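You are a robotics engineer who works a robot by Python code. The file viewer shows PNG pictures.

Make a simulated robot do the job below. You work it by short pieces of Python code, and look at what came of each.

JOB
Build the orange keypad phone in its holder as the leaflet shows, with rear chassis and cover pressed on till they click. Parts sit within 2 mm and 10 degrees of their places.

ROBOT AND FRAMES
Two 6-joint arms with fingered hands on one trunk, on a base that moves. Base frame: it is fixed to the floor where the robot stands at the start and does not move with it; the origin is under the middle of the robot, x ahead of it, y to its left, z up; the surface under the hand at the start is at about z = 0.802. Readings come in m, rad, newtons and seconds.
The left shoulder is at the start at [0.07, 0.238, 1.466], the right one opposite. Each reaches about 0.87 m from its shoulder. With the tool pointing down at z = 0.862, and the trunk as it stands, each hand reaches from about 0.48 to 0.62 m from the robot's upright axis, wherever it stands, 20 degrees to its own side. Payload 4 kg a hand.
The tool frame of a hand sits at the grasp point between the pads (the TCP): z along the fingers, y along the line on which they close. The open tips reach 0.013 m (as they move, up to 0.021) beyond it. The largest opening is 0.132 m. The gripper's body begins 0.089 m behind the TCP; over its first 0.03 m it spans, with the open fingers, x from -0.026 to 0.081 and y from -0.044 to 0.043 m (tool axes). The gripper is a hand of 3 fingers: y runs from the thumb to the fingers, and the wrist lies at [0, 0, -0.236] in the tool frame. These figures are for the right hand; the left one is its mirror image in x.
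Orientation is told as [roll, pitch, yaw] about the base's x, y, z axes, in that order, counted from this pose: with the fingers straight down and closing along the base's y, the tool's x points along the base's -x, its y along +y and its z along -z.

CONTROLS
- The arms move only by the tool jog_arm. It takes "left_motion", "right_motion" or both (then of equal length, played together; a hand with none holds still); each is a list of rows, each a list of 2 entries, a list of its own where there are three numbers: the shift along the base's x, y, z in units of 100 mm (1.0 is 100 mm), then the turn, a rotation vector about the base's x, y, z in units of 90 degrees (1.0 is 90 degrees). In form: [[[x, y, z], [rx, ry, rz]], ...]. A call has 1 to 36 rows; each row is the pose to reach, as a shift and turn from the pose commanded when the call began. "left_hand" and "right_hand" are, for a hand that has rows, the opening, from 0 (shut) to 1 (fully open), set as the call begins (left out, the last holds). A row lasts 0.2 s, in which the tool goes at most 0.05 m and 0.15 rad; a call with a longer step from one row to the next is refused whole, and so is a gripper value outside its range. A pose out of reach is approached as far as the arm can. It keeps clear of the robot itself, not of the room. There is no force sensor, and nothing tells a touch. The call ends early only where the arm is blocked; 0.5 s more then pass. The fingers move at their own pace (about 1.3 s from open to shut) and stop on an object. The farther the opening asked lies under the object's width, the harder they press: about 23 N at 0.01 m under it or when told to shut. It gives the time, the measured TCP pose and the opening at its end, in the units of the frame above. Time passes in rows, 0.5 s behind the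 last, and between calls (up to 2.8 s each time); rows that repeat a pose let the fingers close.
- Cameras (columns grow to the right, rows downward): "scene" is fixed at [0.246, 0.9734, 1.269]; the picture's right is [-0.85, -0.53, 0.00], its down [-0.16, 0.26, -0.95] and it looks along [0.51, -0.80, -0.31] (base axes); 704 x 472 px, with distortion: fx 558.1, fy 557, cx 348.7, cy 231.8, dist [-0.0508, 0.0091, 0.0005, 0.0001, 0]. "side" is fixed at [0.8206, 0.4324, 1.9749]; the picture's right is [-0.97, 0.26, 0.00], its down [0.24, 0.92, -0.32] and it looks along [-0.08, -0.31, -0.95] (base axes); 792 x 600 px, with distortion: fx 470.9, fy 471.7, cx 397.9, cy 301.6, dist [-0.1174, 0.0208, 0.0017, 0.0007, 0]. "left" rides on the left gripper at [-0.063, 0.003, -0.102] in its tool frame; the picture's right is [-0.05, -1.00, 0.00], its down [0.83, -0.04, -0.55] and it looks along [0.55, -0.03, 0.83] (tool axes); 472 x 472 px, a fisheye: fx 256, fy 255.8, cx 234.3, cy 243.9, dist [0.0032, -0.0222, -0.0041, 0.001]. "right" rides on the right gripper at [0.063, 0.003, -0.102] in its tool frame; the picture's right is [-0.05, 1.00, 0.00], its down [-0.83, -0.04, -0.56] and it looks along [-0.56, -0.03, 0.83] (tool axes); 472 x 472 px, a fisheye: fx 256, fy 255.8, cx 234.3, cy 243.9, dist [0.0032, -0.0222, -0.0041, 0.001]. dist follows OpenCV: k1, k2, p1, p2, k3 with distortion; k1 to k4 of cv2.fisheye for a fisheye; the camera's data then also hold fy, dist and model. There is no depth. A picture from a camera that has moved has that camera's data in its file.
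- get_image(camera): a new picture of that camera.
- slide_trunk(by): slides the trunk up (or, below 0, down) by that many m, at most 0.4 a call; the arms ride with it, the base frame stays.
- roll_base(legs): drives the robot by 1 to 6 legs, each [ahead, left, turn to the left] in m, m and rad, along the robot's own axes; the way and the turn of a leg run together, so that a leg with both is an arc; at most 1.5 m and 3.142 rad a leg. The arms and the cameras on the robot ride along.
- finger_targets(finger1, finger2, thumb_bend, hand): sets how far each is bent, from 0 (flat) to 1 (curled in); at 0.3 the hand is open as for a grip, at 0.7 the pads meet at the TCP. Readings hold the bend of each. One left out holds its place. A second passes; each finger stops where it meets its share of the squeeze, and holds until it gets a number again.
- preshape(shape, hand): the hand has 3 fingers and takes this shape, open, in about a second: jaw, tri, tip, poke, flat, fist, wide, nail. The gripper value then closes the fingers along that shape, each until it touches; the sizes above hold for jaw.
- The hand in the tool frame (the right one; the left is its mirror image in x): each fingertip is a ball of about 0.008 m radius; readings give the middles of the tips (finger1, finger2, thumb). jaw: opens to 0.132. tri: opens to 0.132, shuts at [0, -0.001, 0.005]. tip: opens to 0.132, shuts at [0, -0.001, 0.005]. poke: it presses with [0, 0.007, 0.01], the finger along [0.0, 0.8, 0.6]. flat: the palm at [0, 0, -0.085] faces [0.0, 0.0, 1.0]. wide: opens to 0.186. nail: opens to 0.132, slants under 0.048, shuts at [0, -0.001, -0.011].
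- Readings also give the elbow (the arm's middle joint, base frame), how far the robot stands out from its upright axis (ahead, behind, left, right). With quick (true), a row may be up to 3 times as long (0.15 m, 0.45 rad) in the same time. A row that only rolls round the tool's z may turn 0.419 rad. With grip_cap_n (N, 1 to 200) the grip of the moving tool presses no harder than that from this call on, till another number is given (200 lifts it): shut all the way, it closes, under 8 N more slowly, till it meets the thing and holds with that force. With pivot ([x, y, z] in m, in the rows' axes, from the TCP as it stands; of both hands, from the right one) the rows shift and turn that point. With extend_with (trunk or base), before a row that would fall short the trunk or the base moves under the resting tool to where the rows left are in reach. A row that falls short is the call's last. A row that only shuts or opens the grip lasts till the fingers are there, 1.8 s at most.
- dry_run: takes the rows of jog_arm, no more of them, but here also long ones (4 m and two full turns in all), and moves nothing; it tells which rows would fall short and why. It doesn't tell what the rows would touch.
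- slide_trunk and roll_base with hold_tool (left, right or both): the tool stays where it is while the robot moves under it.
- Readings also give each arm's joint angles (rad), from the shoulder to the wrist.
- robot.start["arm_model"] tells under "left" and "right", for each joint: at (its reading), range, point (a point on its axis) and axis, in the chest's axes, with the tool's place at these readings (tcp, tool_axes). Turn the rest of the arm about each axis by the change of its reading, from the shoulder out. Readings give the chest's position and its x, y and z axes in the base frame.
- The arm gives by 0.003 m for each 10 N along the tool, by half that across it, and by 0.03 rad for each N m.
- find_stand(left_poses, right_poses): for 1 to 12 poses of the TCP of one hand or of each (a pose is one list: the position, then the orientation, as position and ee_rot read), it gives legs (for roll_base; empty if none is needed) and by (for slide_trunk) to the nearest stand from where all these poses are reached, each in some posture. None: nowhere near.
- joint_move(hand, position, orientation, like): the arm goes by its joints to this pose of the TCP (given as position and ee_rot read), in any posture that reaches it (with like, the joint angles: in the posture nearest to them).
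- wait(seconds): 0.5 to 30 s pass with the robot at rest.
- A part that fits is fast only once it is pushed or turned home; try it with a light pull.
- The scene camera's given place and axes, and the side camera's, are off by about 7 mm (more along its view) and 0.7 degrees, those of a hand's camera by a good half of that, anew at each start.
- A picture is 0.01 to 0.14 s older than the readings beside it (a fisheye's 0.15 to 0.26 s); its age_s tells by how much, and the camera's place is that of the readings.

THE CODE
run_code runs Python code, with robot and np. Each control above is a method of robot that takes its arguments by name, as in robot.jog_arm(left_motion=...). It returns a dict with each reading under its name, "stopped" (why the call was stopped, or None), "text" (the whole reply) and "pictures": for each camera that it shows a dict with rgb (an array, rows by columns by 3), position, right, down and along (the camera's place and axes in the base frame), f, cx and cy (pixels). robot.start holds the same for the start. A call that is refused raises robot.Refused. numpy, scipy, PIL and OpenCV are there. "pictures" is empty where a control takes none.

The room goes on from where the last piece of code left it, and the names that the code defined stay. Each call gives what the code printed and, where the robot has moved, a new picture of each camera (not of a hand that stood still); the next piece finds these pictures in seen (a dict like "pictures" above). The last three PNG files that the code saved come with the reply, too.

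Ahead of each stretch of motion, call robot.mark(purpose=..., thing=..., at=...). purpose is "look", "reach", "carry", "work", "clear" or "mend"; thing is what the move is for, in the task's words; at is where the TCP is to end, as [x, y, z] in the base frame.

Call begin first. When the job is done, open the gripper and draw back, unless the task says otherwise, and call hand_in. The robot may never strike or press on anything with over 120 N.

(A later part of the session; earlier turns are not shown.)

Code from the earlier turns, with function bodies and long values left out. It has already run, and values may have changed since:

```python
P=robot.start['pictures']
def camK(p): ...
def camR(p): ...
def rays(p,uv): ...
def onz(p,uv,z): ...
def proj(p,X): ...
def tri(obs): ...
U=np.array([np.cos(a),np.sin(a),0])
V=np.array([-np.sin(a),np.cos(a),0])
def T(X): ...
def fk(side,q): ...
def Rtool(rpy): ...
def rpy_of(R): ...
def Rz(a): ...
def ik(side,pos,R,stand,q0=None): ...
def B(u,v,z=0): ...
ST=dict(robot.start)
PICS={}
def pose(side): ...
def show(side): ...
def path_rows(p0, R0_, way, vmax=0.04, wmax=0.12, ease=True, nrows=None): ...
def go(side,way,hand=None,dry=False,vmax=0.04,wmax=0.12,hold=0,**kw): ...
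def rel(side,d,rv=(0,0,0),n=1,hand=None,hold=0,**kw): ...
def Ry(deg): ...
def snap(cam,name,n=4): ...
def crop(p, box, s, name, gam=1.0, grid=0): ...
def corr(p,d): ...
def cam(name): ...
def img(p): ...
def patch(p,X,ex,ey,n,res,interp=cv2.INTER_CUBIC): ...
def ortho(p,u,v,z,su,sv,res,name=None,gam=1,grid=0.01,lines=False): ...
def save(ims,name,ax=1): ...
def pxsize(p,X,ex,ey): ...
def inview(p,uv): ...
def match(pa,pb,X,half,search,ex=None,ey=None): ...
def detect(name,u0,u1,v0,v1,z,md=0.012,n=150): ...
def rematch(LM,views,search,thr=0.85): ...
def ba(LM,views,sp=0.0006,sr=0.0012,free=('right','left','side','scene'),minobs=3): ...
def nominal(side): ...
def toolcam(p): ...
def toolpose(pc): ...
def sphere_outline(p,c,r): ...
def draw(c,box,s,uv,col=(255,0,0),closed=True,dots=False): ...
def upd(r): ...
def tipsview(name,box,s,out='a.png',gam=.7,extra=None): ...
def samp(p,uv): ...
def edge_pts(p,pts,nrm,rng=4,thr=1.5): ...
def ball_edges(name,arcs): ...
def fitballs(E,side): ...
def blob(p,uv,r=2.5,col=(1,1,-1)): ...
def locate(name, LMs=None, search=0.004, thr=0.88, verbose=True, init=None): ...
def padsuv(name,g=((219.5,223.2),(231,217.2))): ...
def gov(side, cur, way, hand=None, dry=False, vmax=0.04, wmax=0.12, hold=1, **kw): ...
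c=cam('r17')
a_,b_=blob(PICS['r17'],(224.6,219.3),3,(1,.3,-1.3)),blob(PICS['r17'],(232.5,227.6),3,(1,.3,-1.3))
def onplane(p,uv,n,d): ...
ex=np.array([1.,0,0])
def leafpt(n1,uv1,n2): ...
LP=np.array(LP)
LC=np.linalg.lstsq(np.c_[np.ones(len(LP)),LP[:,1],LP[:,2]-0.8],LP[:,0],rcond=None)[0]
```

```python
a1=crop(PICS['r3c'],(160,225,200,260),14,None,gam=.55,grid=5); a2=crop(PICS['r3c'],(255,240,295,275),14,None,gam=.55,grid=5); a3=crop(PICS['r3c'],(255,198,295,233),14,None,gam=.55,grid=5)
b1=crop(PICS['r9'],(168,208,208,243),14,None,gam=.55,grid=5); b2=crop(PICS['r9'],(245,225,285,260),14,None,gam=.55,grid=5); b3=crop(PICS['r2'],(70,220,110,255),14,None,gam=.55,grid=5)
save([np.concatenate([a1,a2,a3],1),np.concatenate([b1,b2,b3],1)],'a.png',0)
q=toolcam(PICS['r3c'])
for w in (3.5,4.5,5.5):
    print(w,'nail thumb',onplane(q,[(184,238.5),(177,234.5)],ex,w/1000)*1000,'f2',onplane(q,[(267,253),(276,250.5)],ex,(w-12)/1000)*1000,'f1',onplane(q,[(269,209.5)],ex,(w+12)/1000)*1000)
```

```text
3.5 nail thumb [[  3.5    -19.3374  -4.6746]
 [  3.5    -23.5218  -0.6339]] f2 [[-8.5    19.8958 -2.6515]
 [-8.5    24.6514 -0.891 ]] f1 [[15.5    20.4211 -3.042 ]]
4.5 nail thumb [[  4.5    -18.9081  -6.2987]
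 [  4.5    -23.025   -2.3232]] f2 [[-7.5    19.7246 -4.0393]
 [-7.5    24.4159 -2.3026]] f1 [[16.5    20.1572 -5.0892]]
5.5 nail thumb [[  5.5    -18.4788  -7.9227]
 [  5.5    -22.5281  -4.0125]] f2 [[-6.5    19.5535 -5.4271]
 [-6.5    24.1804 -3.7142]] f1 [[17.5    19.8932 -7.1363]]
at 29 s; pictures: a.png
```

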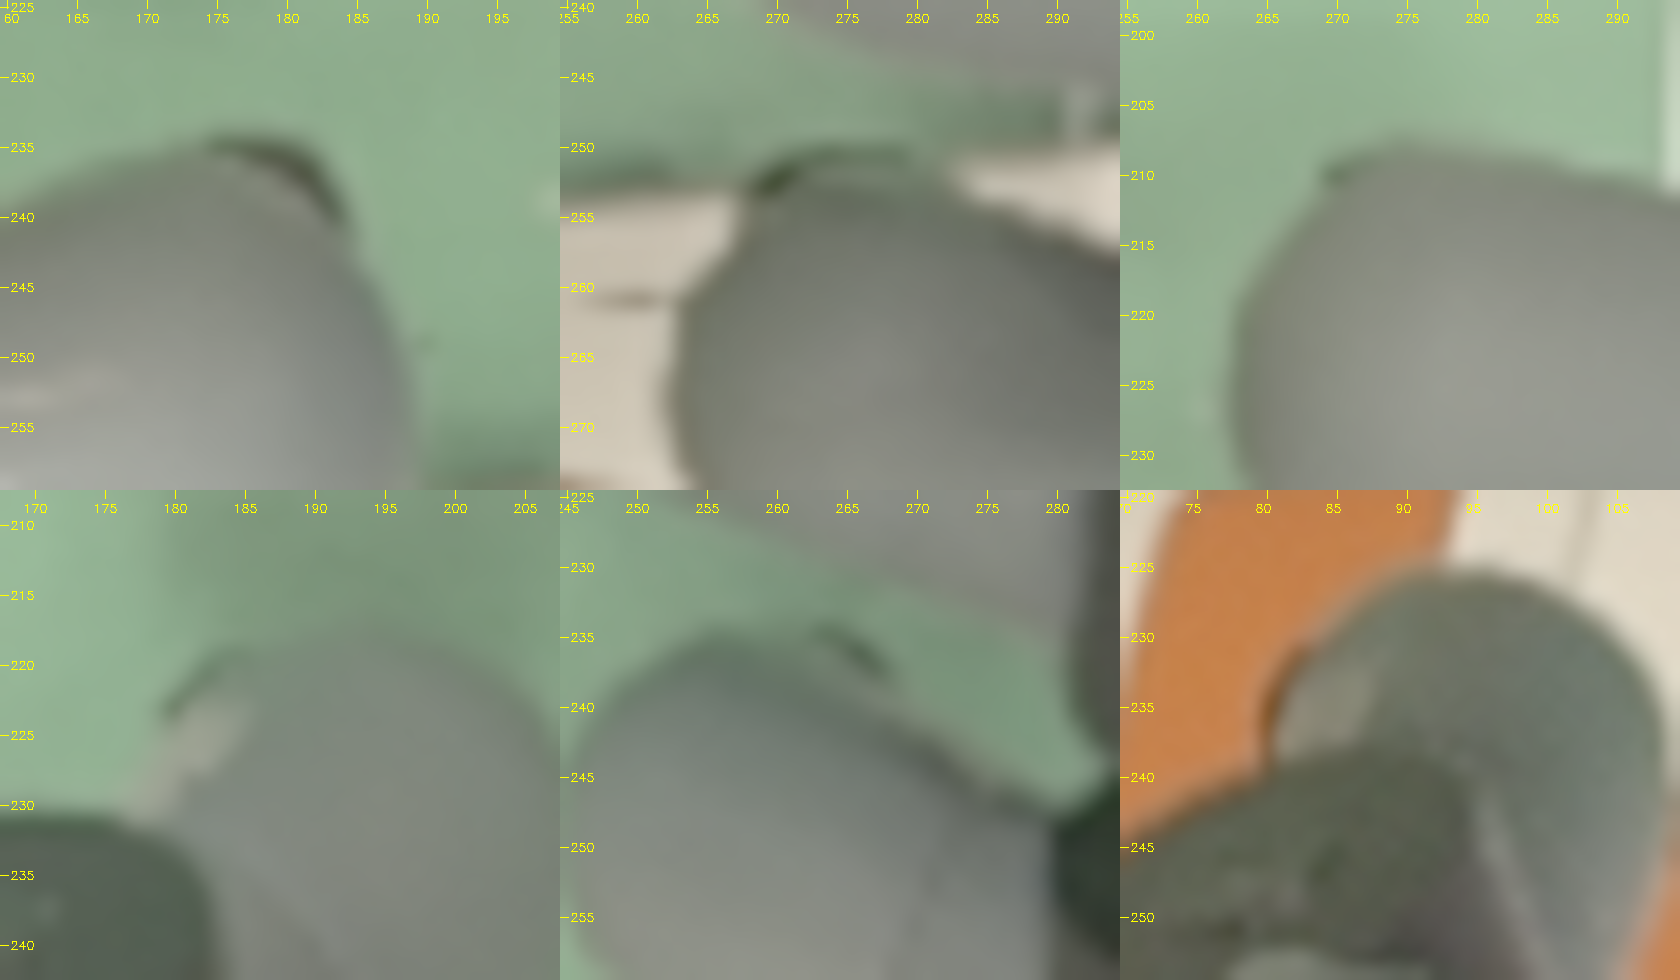

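```python
tp,tR=toolpose(cam('r17')); cur=(tp+B(0.0008,-0.0025,-0.0002),tR)   # commanded pose: the mat contact holds the hand 2.5 mm aside
f1=np.array([0.0122,0.0086,0.0044]); Rp=Ry(-90)
def at_f1(u,v,z,R): t=B(u,v,0)-R@f1; t[2]=z; return (t,R)
w1=at_f1(0.6975,0.0790,0.8162,Rp)
robot.mark(purpose='mend',thing='earpiece',at=at_f1(0.651,0.080,0.8155,Rp)[0].tolist())
gov('right',cur,[at_f1(0.697,0.0825,0.8165,Ry(-113)),w1],vmax=0.005,wmax=0.12,hold=2)
p=snap('right','r18'); tp,tR=locate('r18',init='r17'); print('f1',T(tp+tR@f1),ST['right_fingertips'])
tipsview('r18',(180,170,280,260),12,gam=.55)
```

```text
right pos [ 0.6738 -0.1584  0.8162] T [0.6889 0.0672 0.8162] rpy [   0.1   -0.1 -109.1] w 0.0 q [0.358, -0.079, 0.0, 0.906, -0.082, -1.262, 0.384] base [0.1684, 0.0356, 0.0] chest 1.4649 t 30.6
r18 n 51 med 0.27 adj [ 0.0013  0.      0.0022  0.0009 -0.0012  0.0015] tool T [0.6878 0.0659 0.8143] rpy [   0.06   -0.2  -108.96]
f1 [0.6965 0.0781 0.8098] [[0.0128, 0.0066, 0.0044], [-0.012, 0.0054, 0.0041], [-0.0004, -0.0055, 0.0023]]
at 31 s; pictures: scene, right, side, a.png
```

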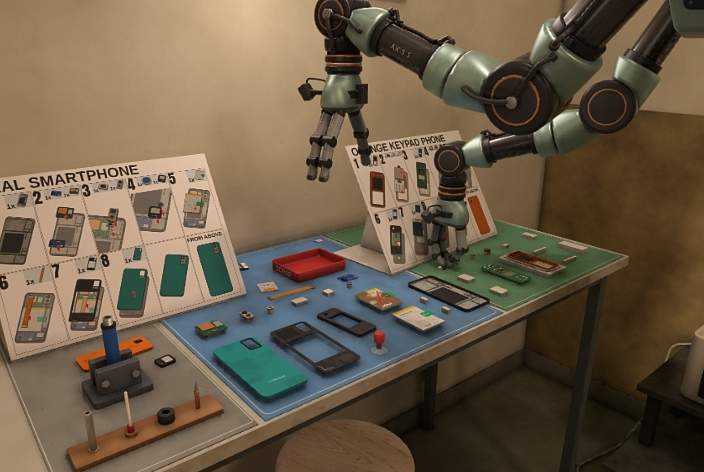

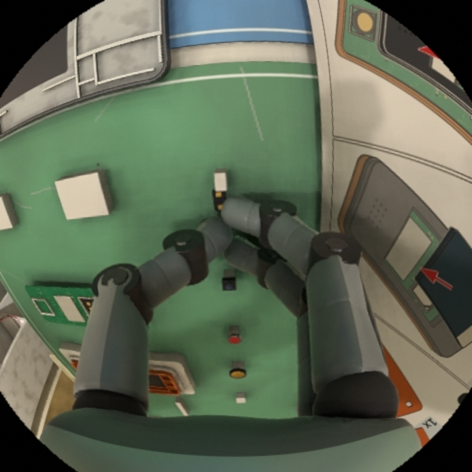

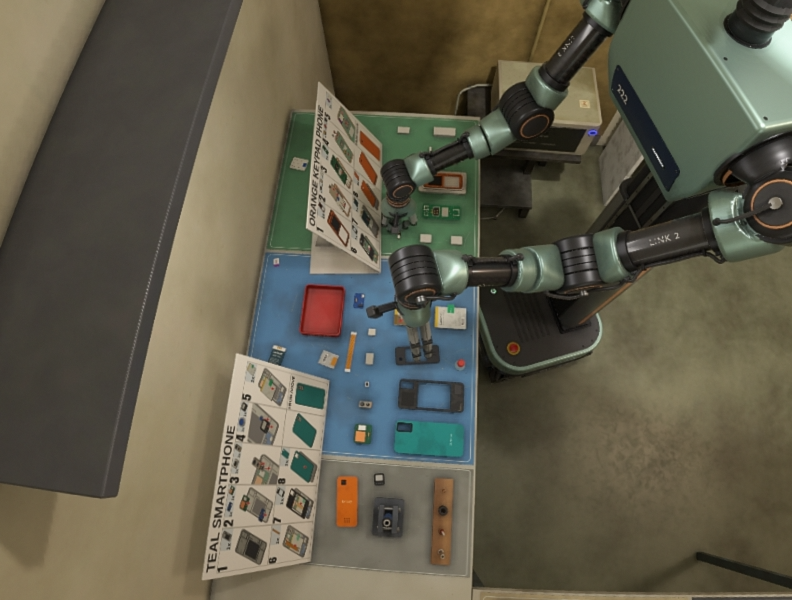

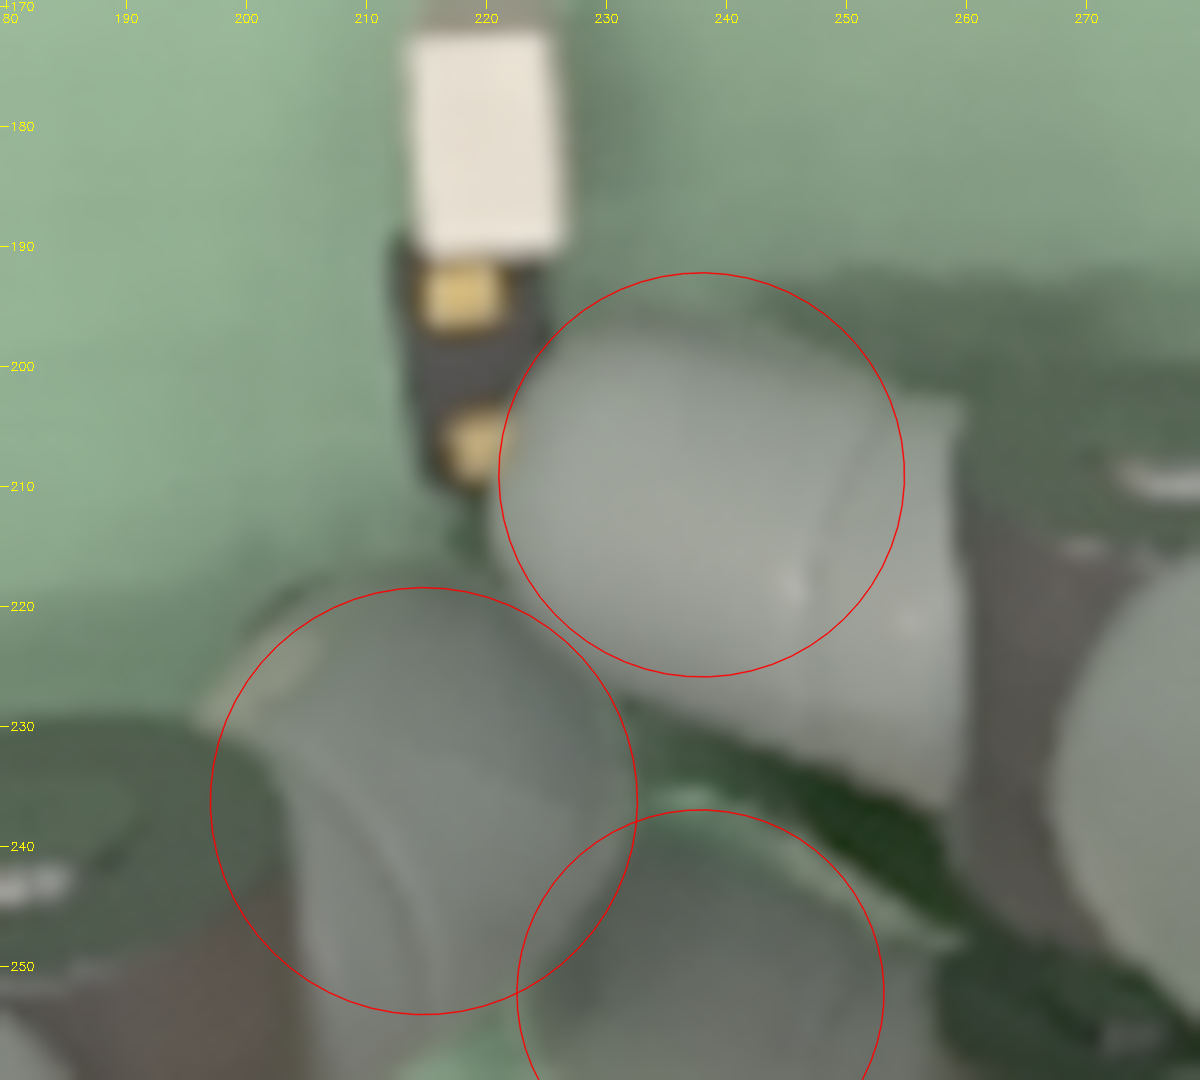

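```python
gov('right',(tp,tR),[(tp+B(-0.006,0.001,0.0007),tR),(tp+B(-0.020,0.0015,0.0007),tR)],vmax=0.004,hold=1)
p=snap('right','r19'); tp,tR=locate('r19',init='r18'); print('f1',T(tp+tR@f1),ST['right_fingertips'])
tipsview('r19',(180,170,280,260),12,gam=.55)
```

```text
right pos [ 0.655  -0.1501  0.815 ] T [0.6684 0.069  0.815 ] rpy [   0.1   -0.1 -109.1] w 0.0 q [0.283, -0.098, 0.0, 1.012, -0.103, -1.295, 0.387] base [0.1684, 0.0356, 0.0] chest 1.4649 t 32.5
r19 n 58 med 0.22 adj [ 0.0002 -0.0009  0.0015  0.0013 -0.0008  0.0006] tool T [0.6685 0.0677 0.8153] rpy [   0.07   -0.18 -109.07]
f1 [0.6771 0.0798 0.8109] [[0.0128, 0.0066, 0.0044], [-0.012, 0.0054, 0.0041], [-0.0004, -0.0055, 0.0023]]
at 33 s; pictures: scene, right, side, a.png
```

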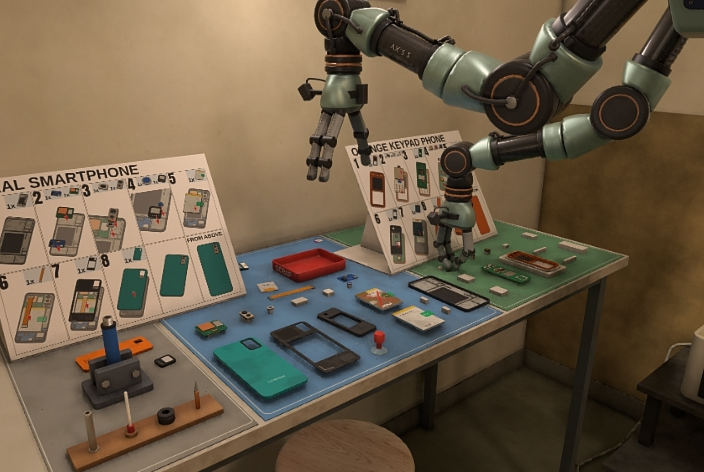

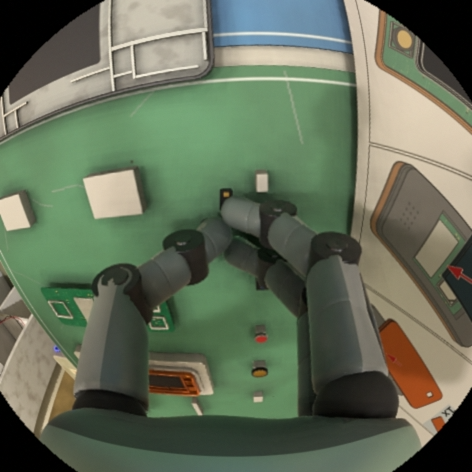

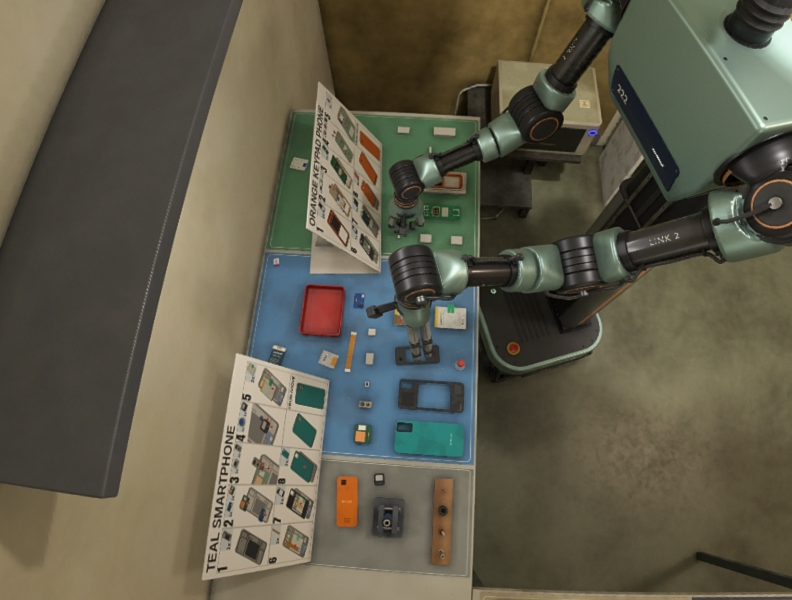

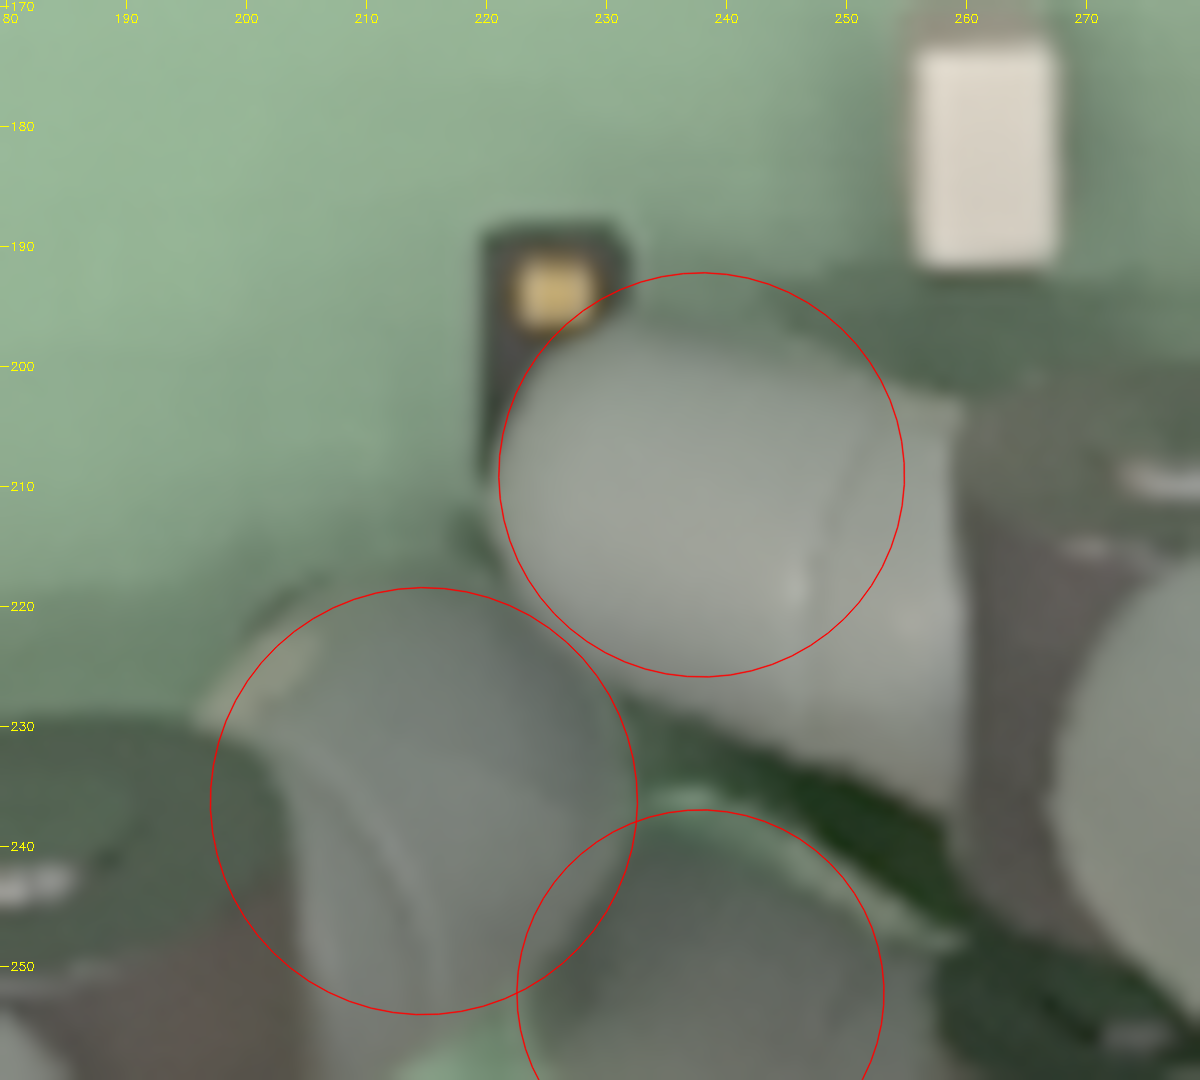

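```python
GOLD=(1,.3,-1.3)
X,e=tri([(cam('r17'),a_),(cam('r18'),blob(PICS['r18'],(218.2,194),4,GOLD))]); print(T(X),e)
X,e=tri([(cam('r17'),b_),(cam('r18'),blob(PICS['r18'],(219.3,206.8),4,GOLD))]); print(T(X),e)
gov('right',(tp,tR),[(tp+B(-0.0205,0.0,0.0),tR)],vmax=0.005,hold=1)
p=snap('right','r20'); tp,tR=locate('r20',init='r19'); print('f1',T(tp+tR@f1),ST['right_fingertips'])
X=onz(cam('r20'),blob(PICS['r20'],(225.8,194),4,GOLD),0.8022); print('pad',T(X),tR.T@(X-tp))
tipsview('r20',(180,170,280,260),12,gam=.55)
```

```text
[0.6852 0.0849 0.8039] [array([0.3, 0.4]), array([-0.1, -0.6])]
[0.6852 0.0771 0.8018] [array([0.3, 0.4]), array([-0.1, -0.6])]
right pos [ 0.6376 -0.1433  0.816 ] T [0.6498 0.0698 0.816 ] rpy [   0.1   -0.1 -109.1] w 0.0 q [0.216, -0.115, 0.0, 1.098, -0.12, -1.316, 0.387] base [0.1684, 0.0356, 0.0] chest 1.4649 t 34.2
r20 n 69 med 0.26 adj [ 0.0003 -0.0004  0.0018  0.0008 -0.0013  0.0022] tool T [0.6488 0.0673 0.8147] rpy [   0.08   -0.22 -109.06]
f1 [0.6574 0.0794 0.8102] [[0.0128, 0.0066, 0.0044], [-0.012, 0.0054, 0.0041], [-0.0004, -0.0055, 0.0023]]
pad [0.6499 0.086  0.8022] [0.0188 0.001  0.0124]
at 34 s; pictures: scene, right, side, a.png
```

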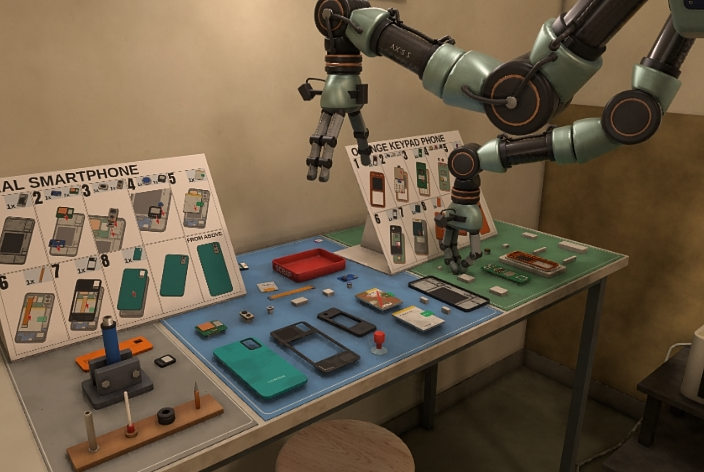

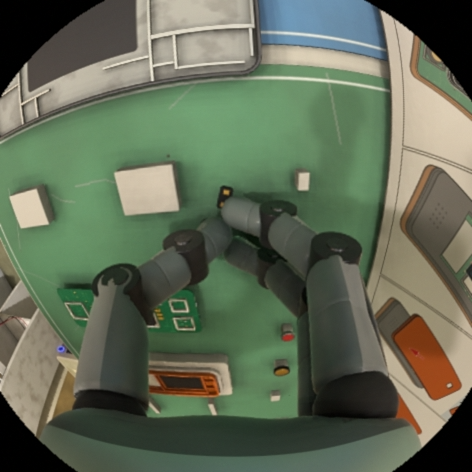

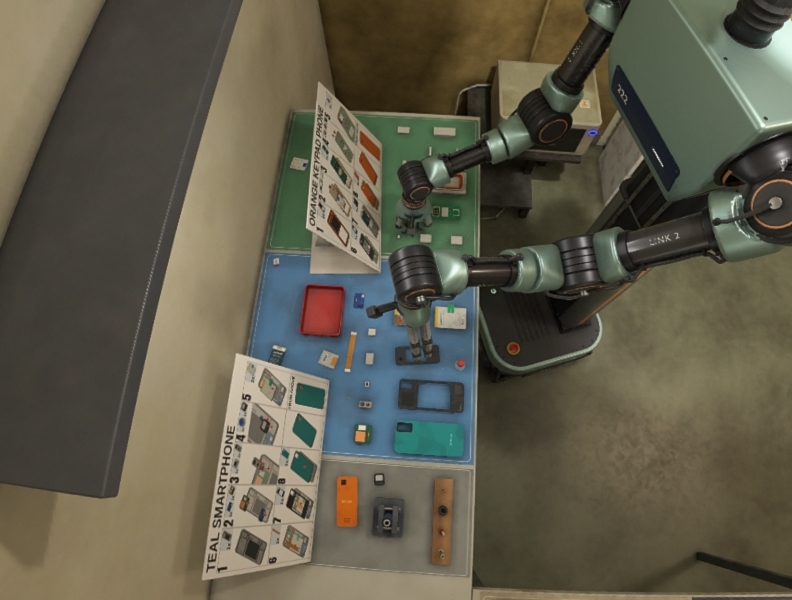

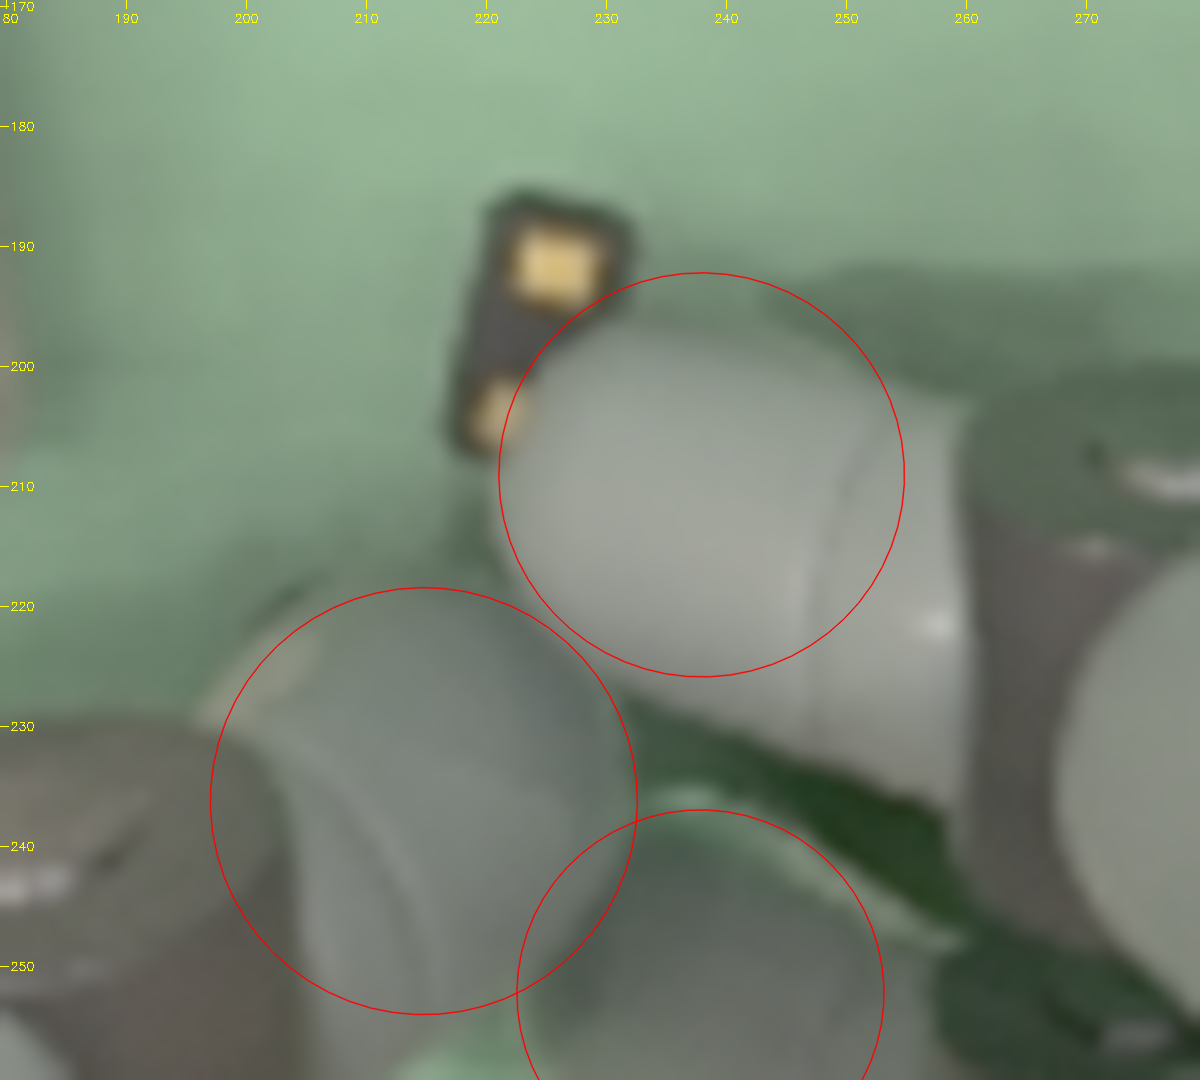

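```python
ec=B(0.6487,0.0827,0.801); Rg=Ry(-37); tcp=ec-Rg@np.array([0.006,0,0])
robot.mark(purpose='reach',thing='earpiece',at=tcp.tolist())
gov('right',(tp,tR),[(tp+[0,0,0.01],tR),(tcp+[0,0,0.04],Rg)],vmax=0.012,wmax=0.14,hold=0)
upd(robot.preshape(shape='nail',hand='right'))
rel('right',[0,0,-0.018],n=3,hand=0.17,hold=7)
upd(robot.wait(seconds=1.0))
p=snap('right','r21'); tp,tR=locate('r21'); print(ST['right_fingertips'],ST['right_width'])
tipsview('r21',(150,160,310,300),8)
```

```text
right pos [ 0.6447 -0.1321  0.8421] T [0.6529 0.0827 0.8421] rpy [  0.3   0.  -56.1] w 0.0 q [0.213, -0.141, 0.0, 1.185, -0.138, -1.396, -0.541] base [0.1684, 0.0356, 0.0] chest 1.4649 t 37.0
right pos [ 0.6446 -0.1356  0.8253] T [0.6539 0.0794 0.8253] rpy [  0.3   0.  -56.1] w 0.0241 q [0.232, -0.131, 0.0, 1.107, -0.129, -1.335, -0.536] base [0.1684, 0.0356, 0.0] chest 1.4649 t 40.4
r21 n 88 med 0.18 adj [-0.0007 -0.0004  0.0022 -0.0012  0.      0.0016] tool T [0.6532 0.078  0.8236] rpy [  0.15   0.07 -55.98]
[[0.0119, 0.0192, -0.0112], [-0.0121, 0.0196, -0.0107], [0.0005, -0.0199, -0.012]] 0.0227
at 41 s; pictures: scene, right, side, a.png
```

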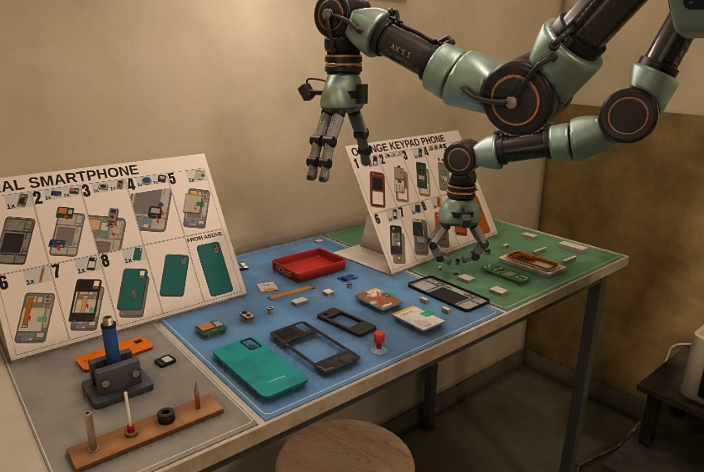

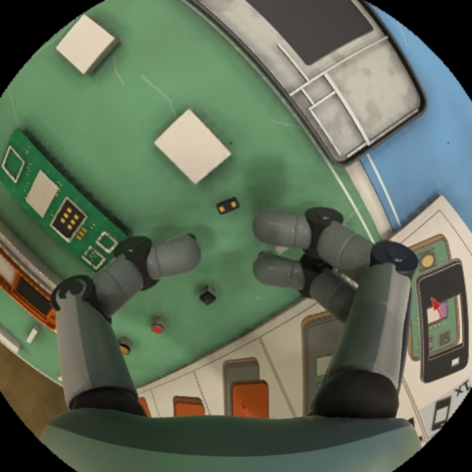

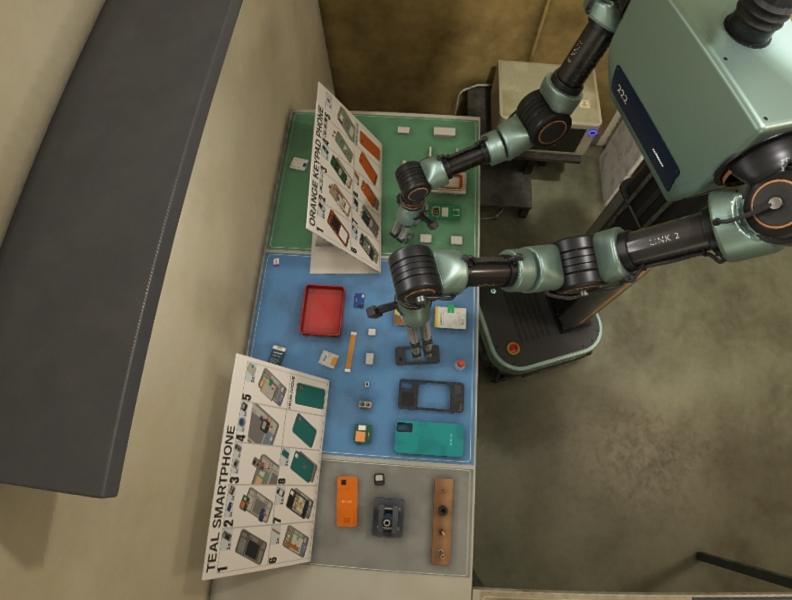

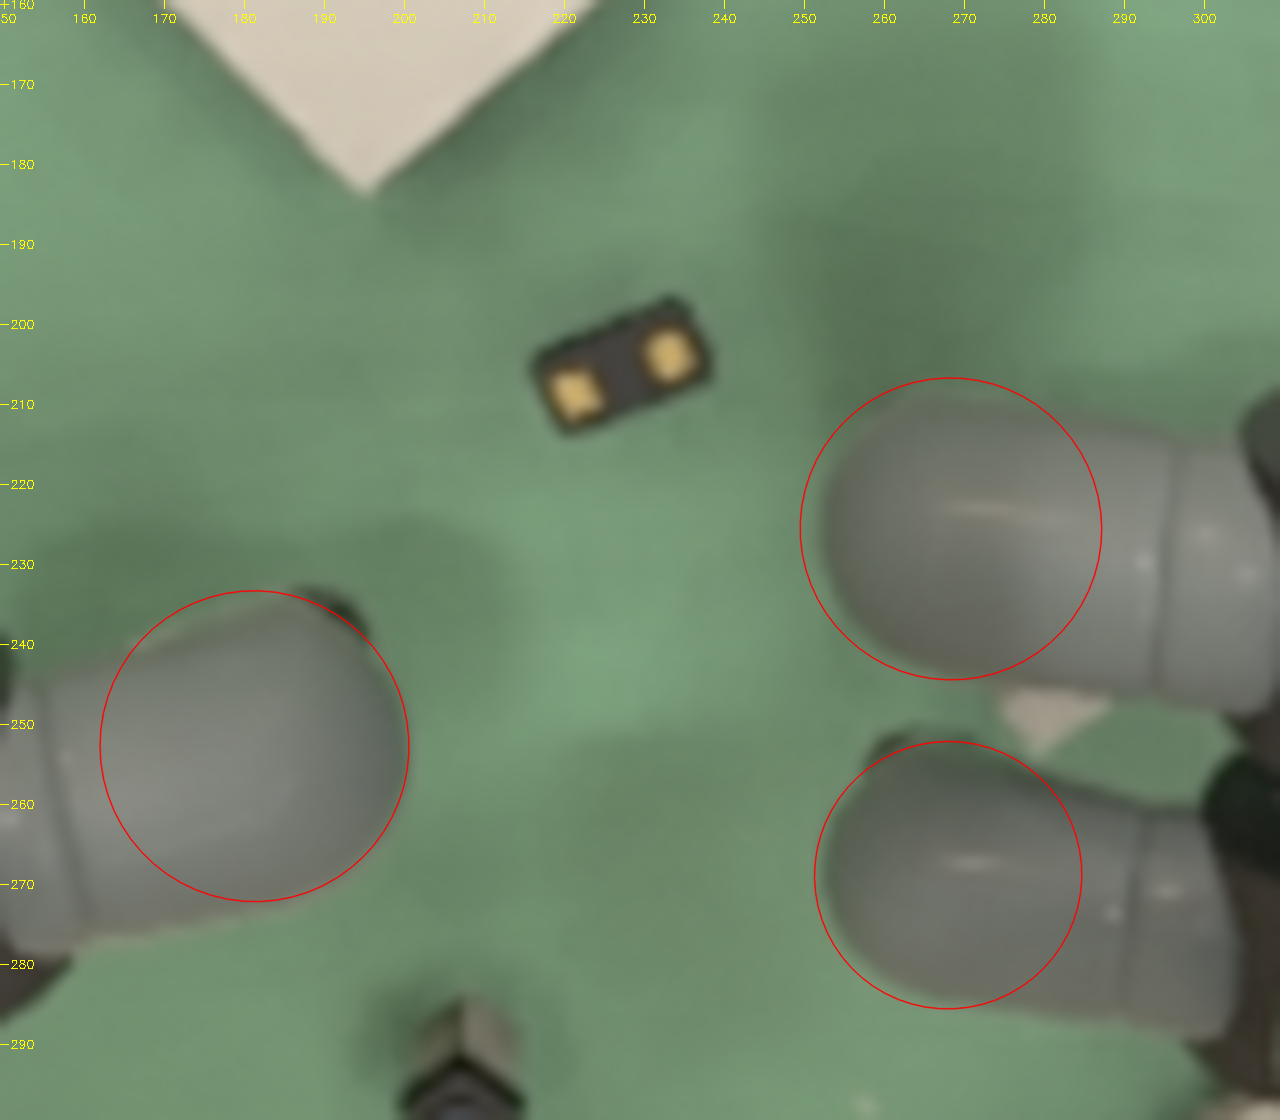

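```python
p1=blob(PICS['r21'],(221.5,208.7),4,GOLD); p2=blob(PICS['r21'],(233.3,203.8),4,GOLD)
X,e=tri([(cam('r20'),blob(PICS['r20'],(225.8,191.7),4,GOLD)),(cam('r21'),p2)]); print(T(X),e)
pp=onz(cam('r21'),[p1,p2],0.803); ec=pp.mean(0); ax=tR.T@(pp[1]-pp[0]); print(T(pp),np.linalg.norm(ax),np.degrees(np.arctan2(ax[0],ax[1])))
tcp=ec-tR@np.array([0.006,-0.0003,0]); tcp[2]=0.7985
gov('right',(tp,tR),[(tcp,tR)],vmax=0.007,hold=3)
p=snap('right','r22'); tp,tR=locate('r22',init='r21'); print(ST['right_fingertips'],'ear in tool',tR.T@(ec-tp))
tipsview('r22',(150,190,310,300),8)
```

```text
[0.6498 0.0857 0.8012] [array([-0.1, -0.2]), array([-0.1,  0.1])]
[[0.6472 0.0796 0.803 ]
 [0.6492 0.0863 0.803 ]] 0.007013147264581429 20.59284007333368
right pos [ 0.6445 -0.1321  0.8015] T [0.6527 0.0826 0.8015] rpy [  0.5  -0.2 -56. ] w 0.0221 q [0.271, -0.127, 0.0, 0.972, -0.127, -1.236, -0.52] base [0.1684, 0.0356, 0.0] chest 1.4654 t 43.5
r22 n 63 med 0.21 adj [-0.0012 -0.0012  0.0018 -0.0023 -0.0001  0.0024] tool T [0.6536 0.0811 0.7999] rpy [  0.4   -0.01 -55.94]
[[0.0119, 0.0192, -0.0112], [-0.0116, 0.0179, -0.0111], [0.0005, -0.0199, -0.012]] ear in tool [ 0.0054 -0.0018 -0.0031]
at 44 s; pictures: scene, right, side, a.png
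```

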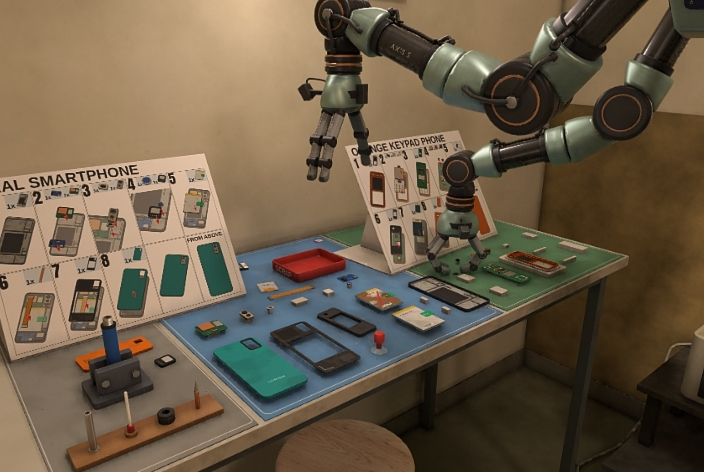

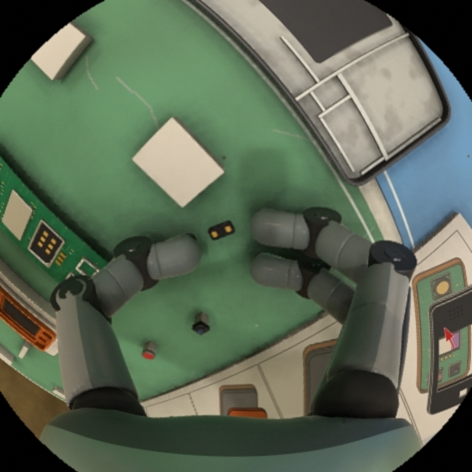

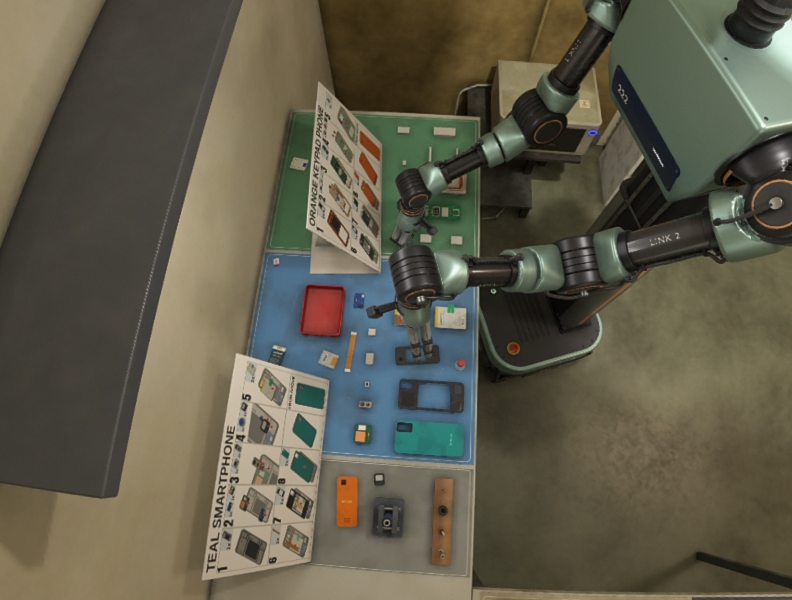

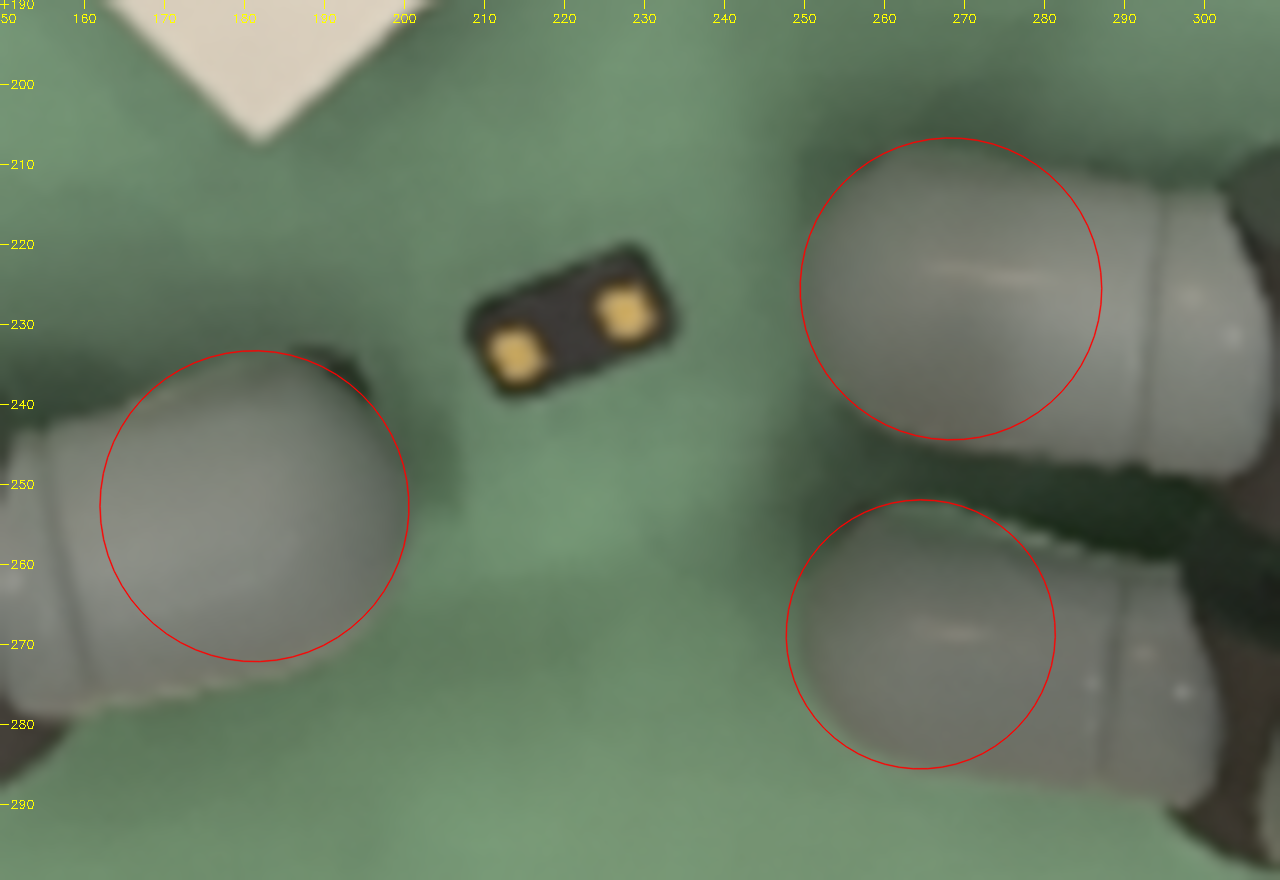

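```python
rel('right',[0,0,0.0004],hand=0.0,grip_cap_n=5,hold=7)
p=snap('right','r23'); tp,tR=locate('r23',init='r22'); print(ST['right_fingertips'],'ear in tool',tR.T@(ec-tp))
tipsview('r23',(170,190,290,290),10,gam=.6)
```

```text
right pos [ 0.6446 -0.1326  0.7998] T [0.6529 0.0822 0.7998] rpy [  0.3   0.  -56. ] w 0.0003 q [0.272, -0.127, 0.0, 0.963, -0.127, -1.234, -0.518] base [0.1684, 0.0356, 0.0] chest 1.4666 t 46.1
r23 n 61 med 0.22 adj [-0.0002 -0.0007  0.0025 -0.0041 -0.      0.0013] tool T [0.6522 0.0807 0.7979] rpy [  0.12   0.23 -55.96]
[[0.012, 0.0032, -0.0112], [-0.0117, 0.0042, -0.0108], [-0.0006, -0.006, -0.0128]] ear in tool [ 0.0046 -0.0006 -0.0051]
at 46 s; pictures: scene, right, side, a.png
```

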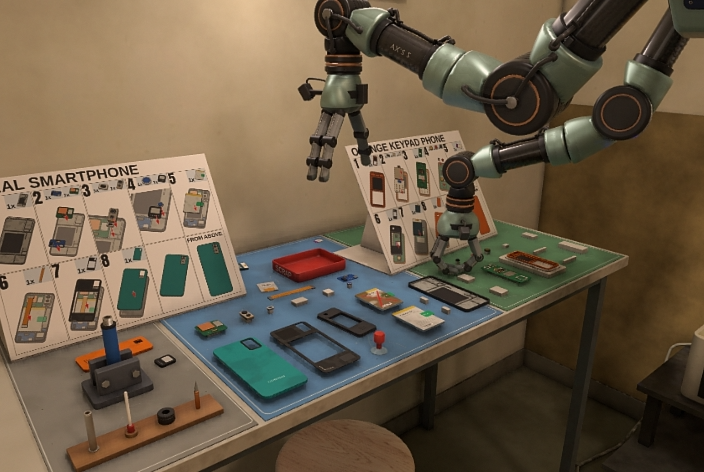

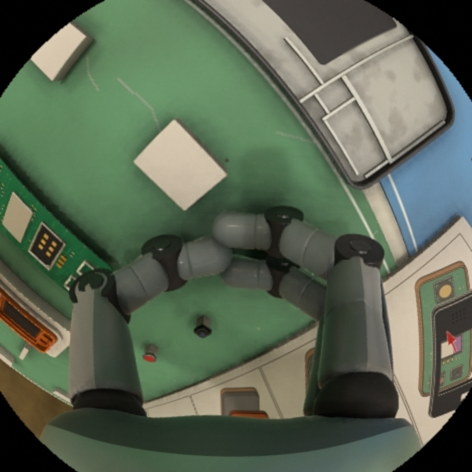

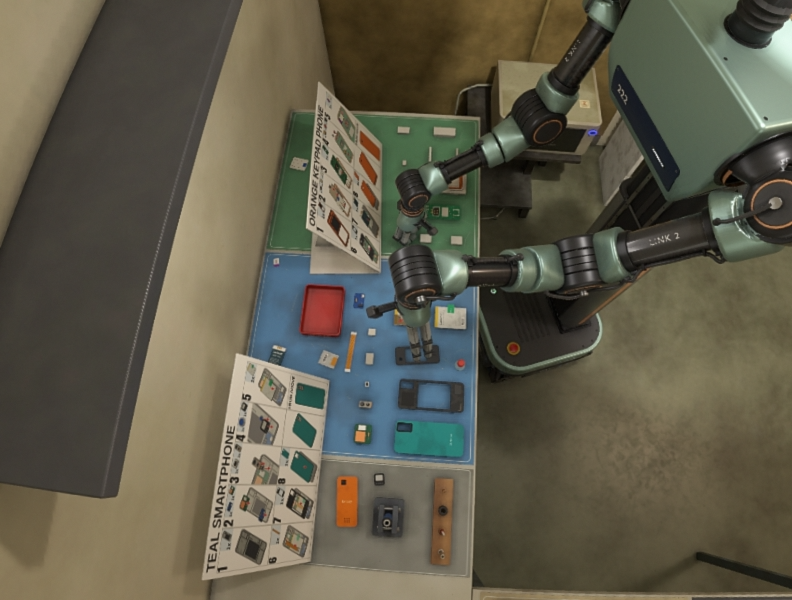

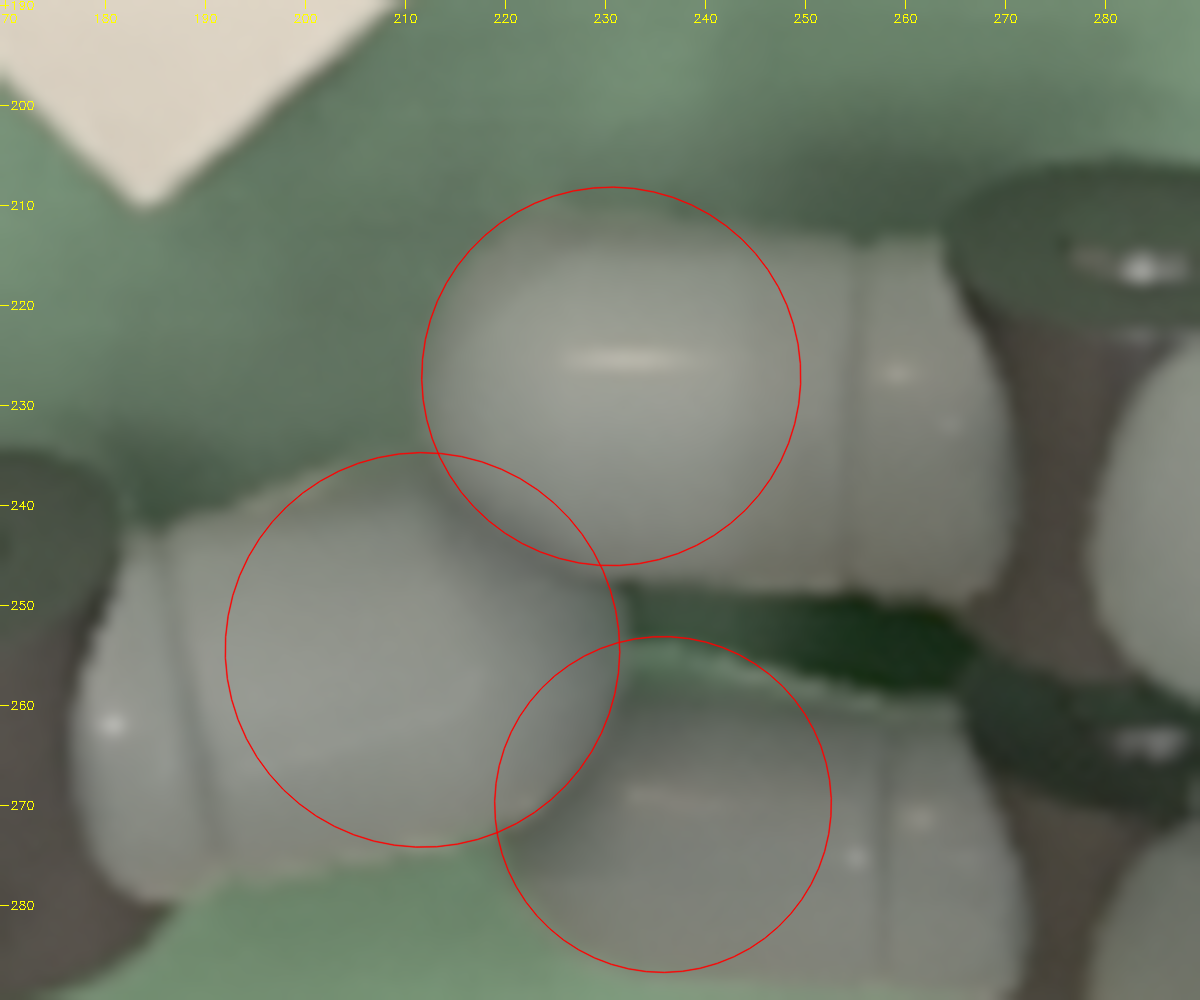

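```python
s=snap('side','s23',6); c=snap('scene','c23',6); l=snap('left','l23',4)
crop(PICS['r23'],(0,0,472,430),3,'a.png',gam=.8)
save([crop(PICS['c3b'],(400,225,520,300),8,None,gam=.7),crop(c,(400,225,520,300),8,None,gam=.7)],'b.png',0)
save([crop(P['side'],(370,110,490,300),6,None,gam=.7),crop(s,(370,110,490,300),6,None,gam=.7)],'c.png',1)
```

```text
at 46 s; pictures: a.png, b.png, c.png
```

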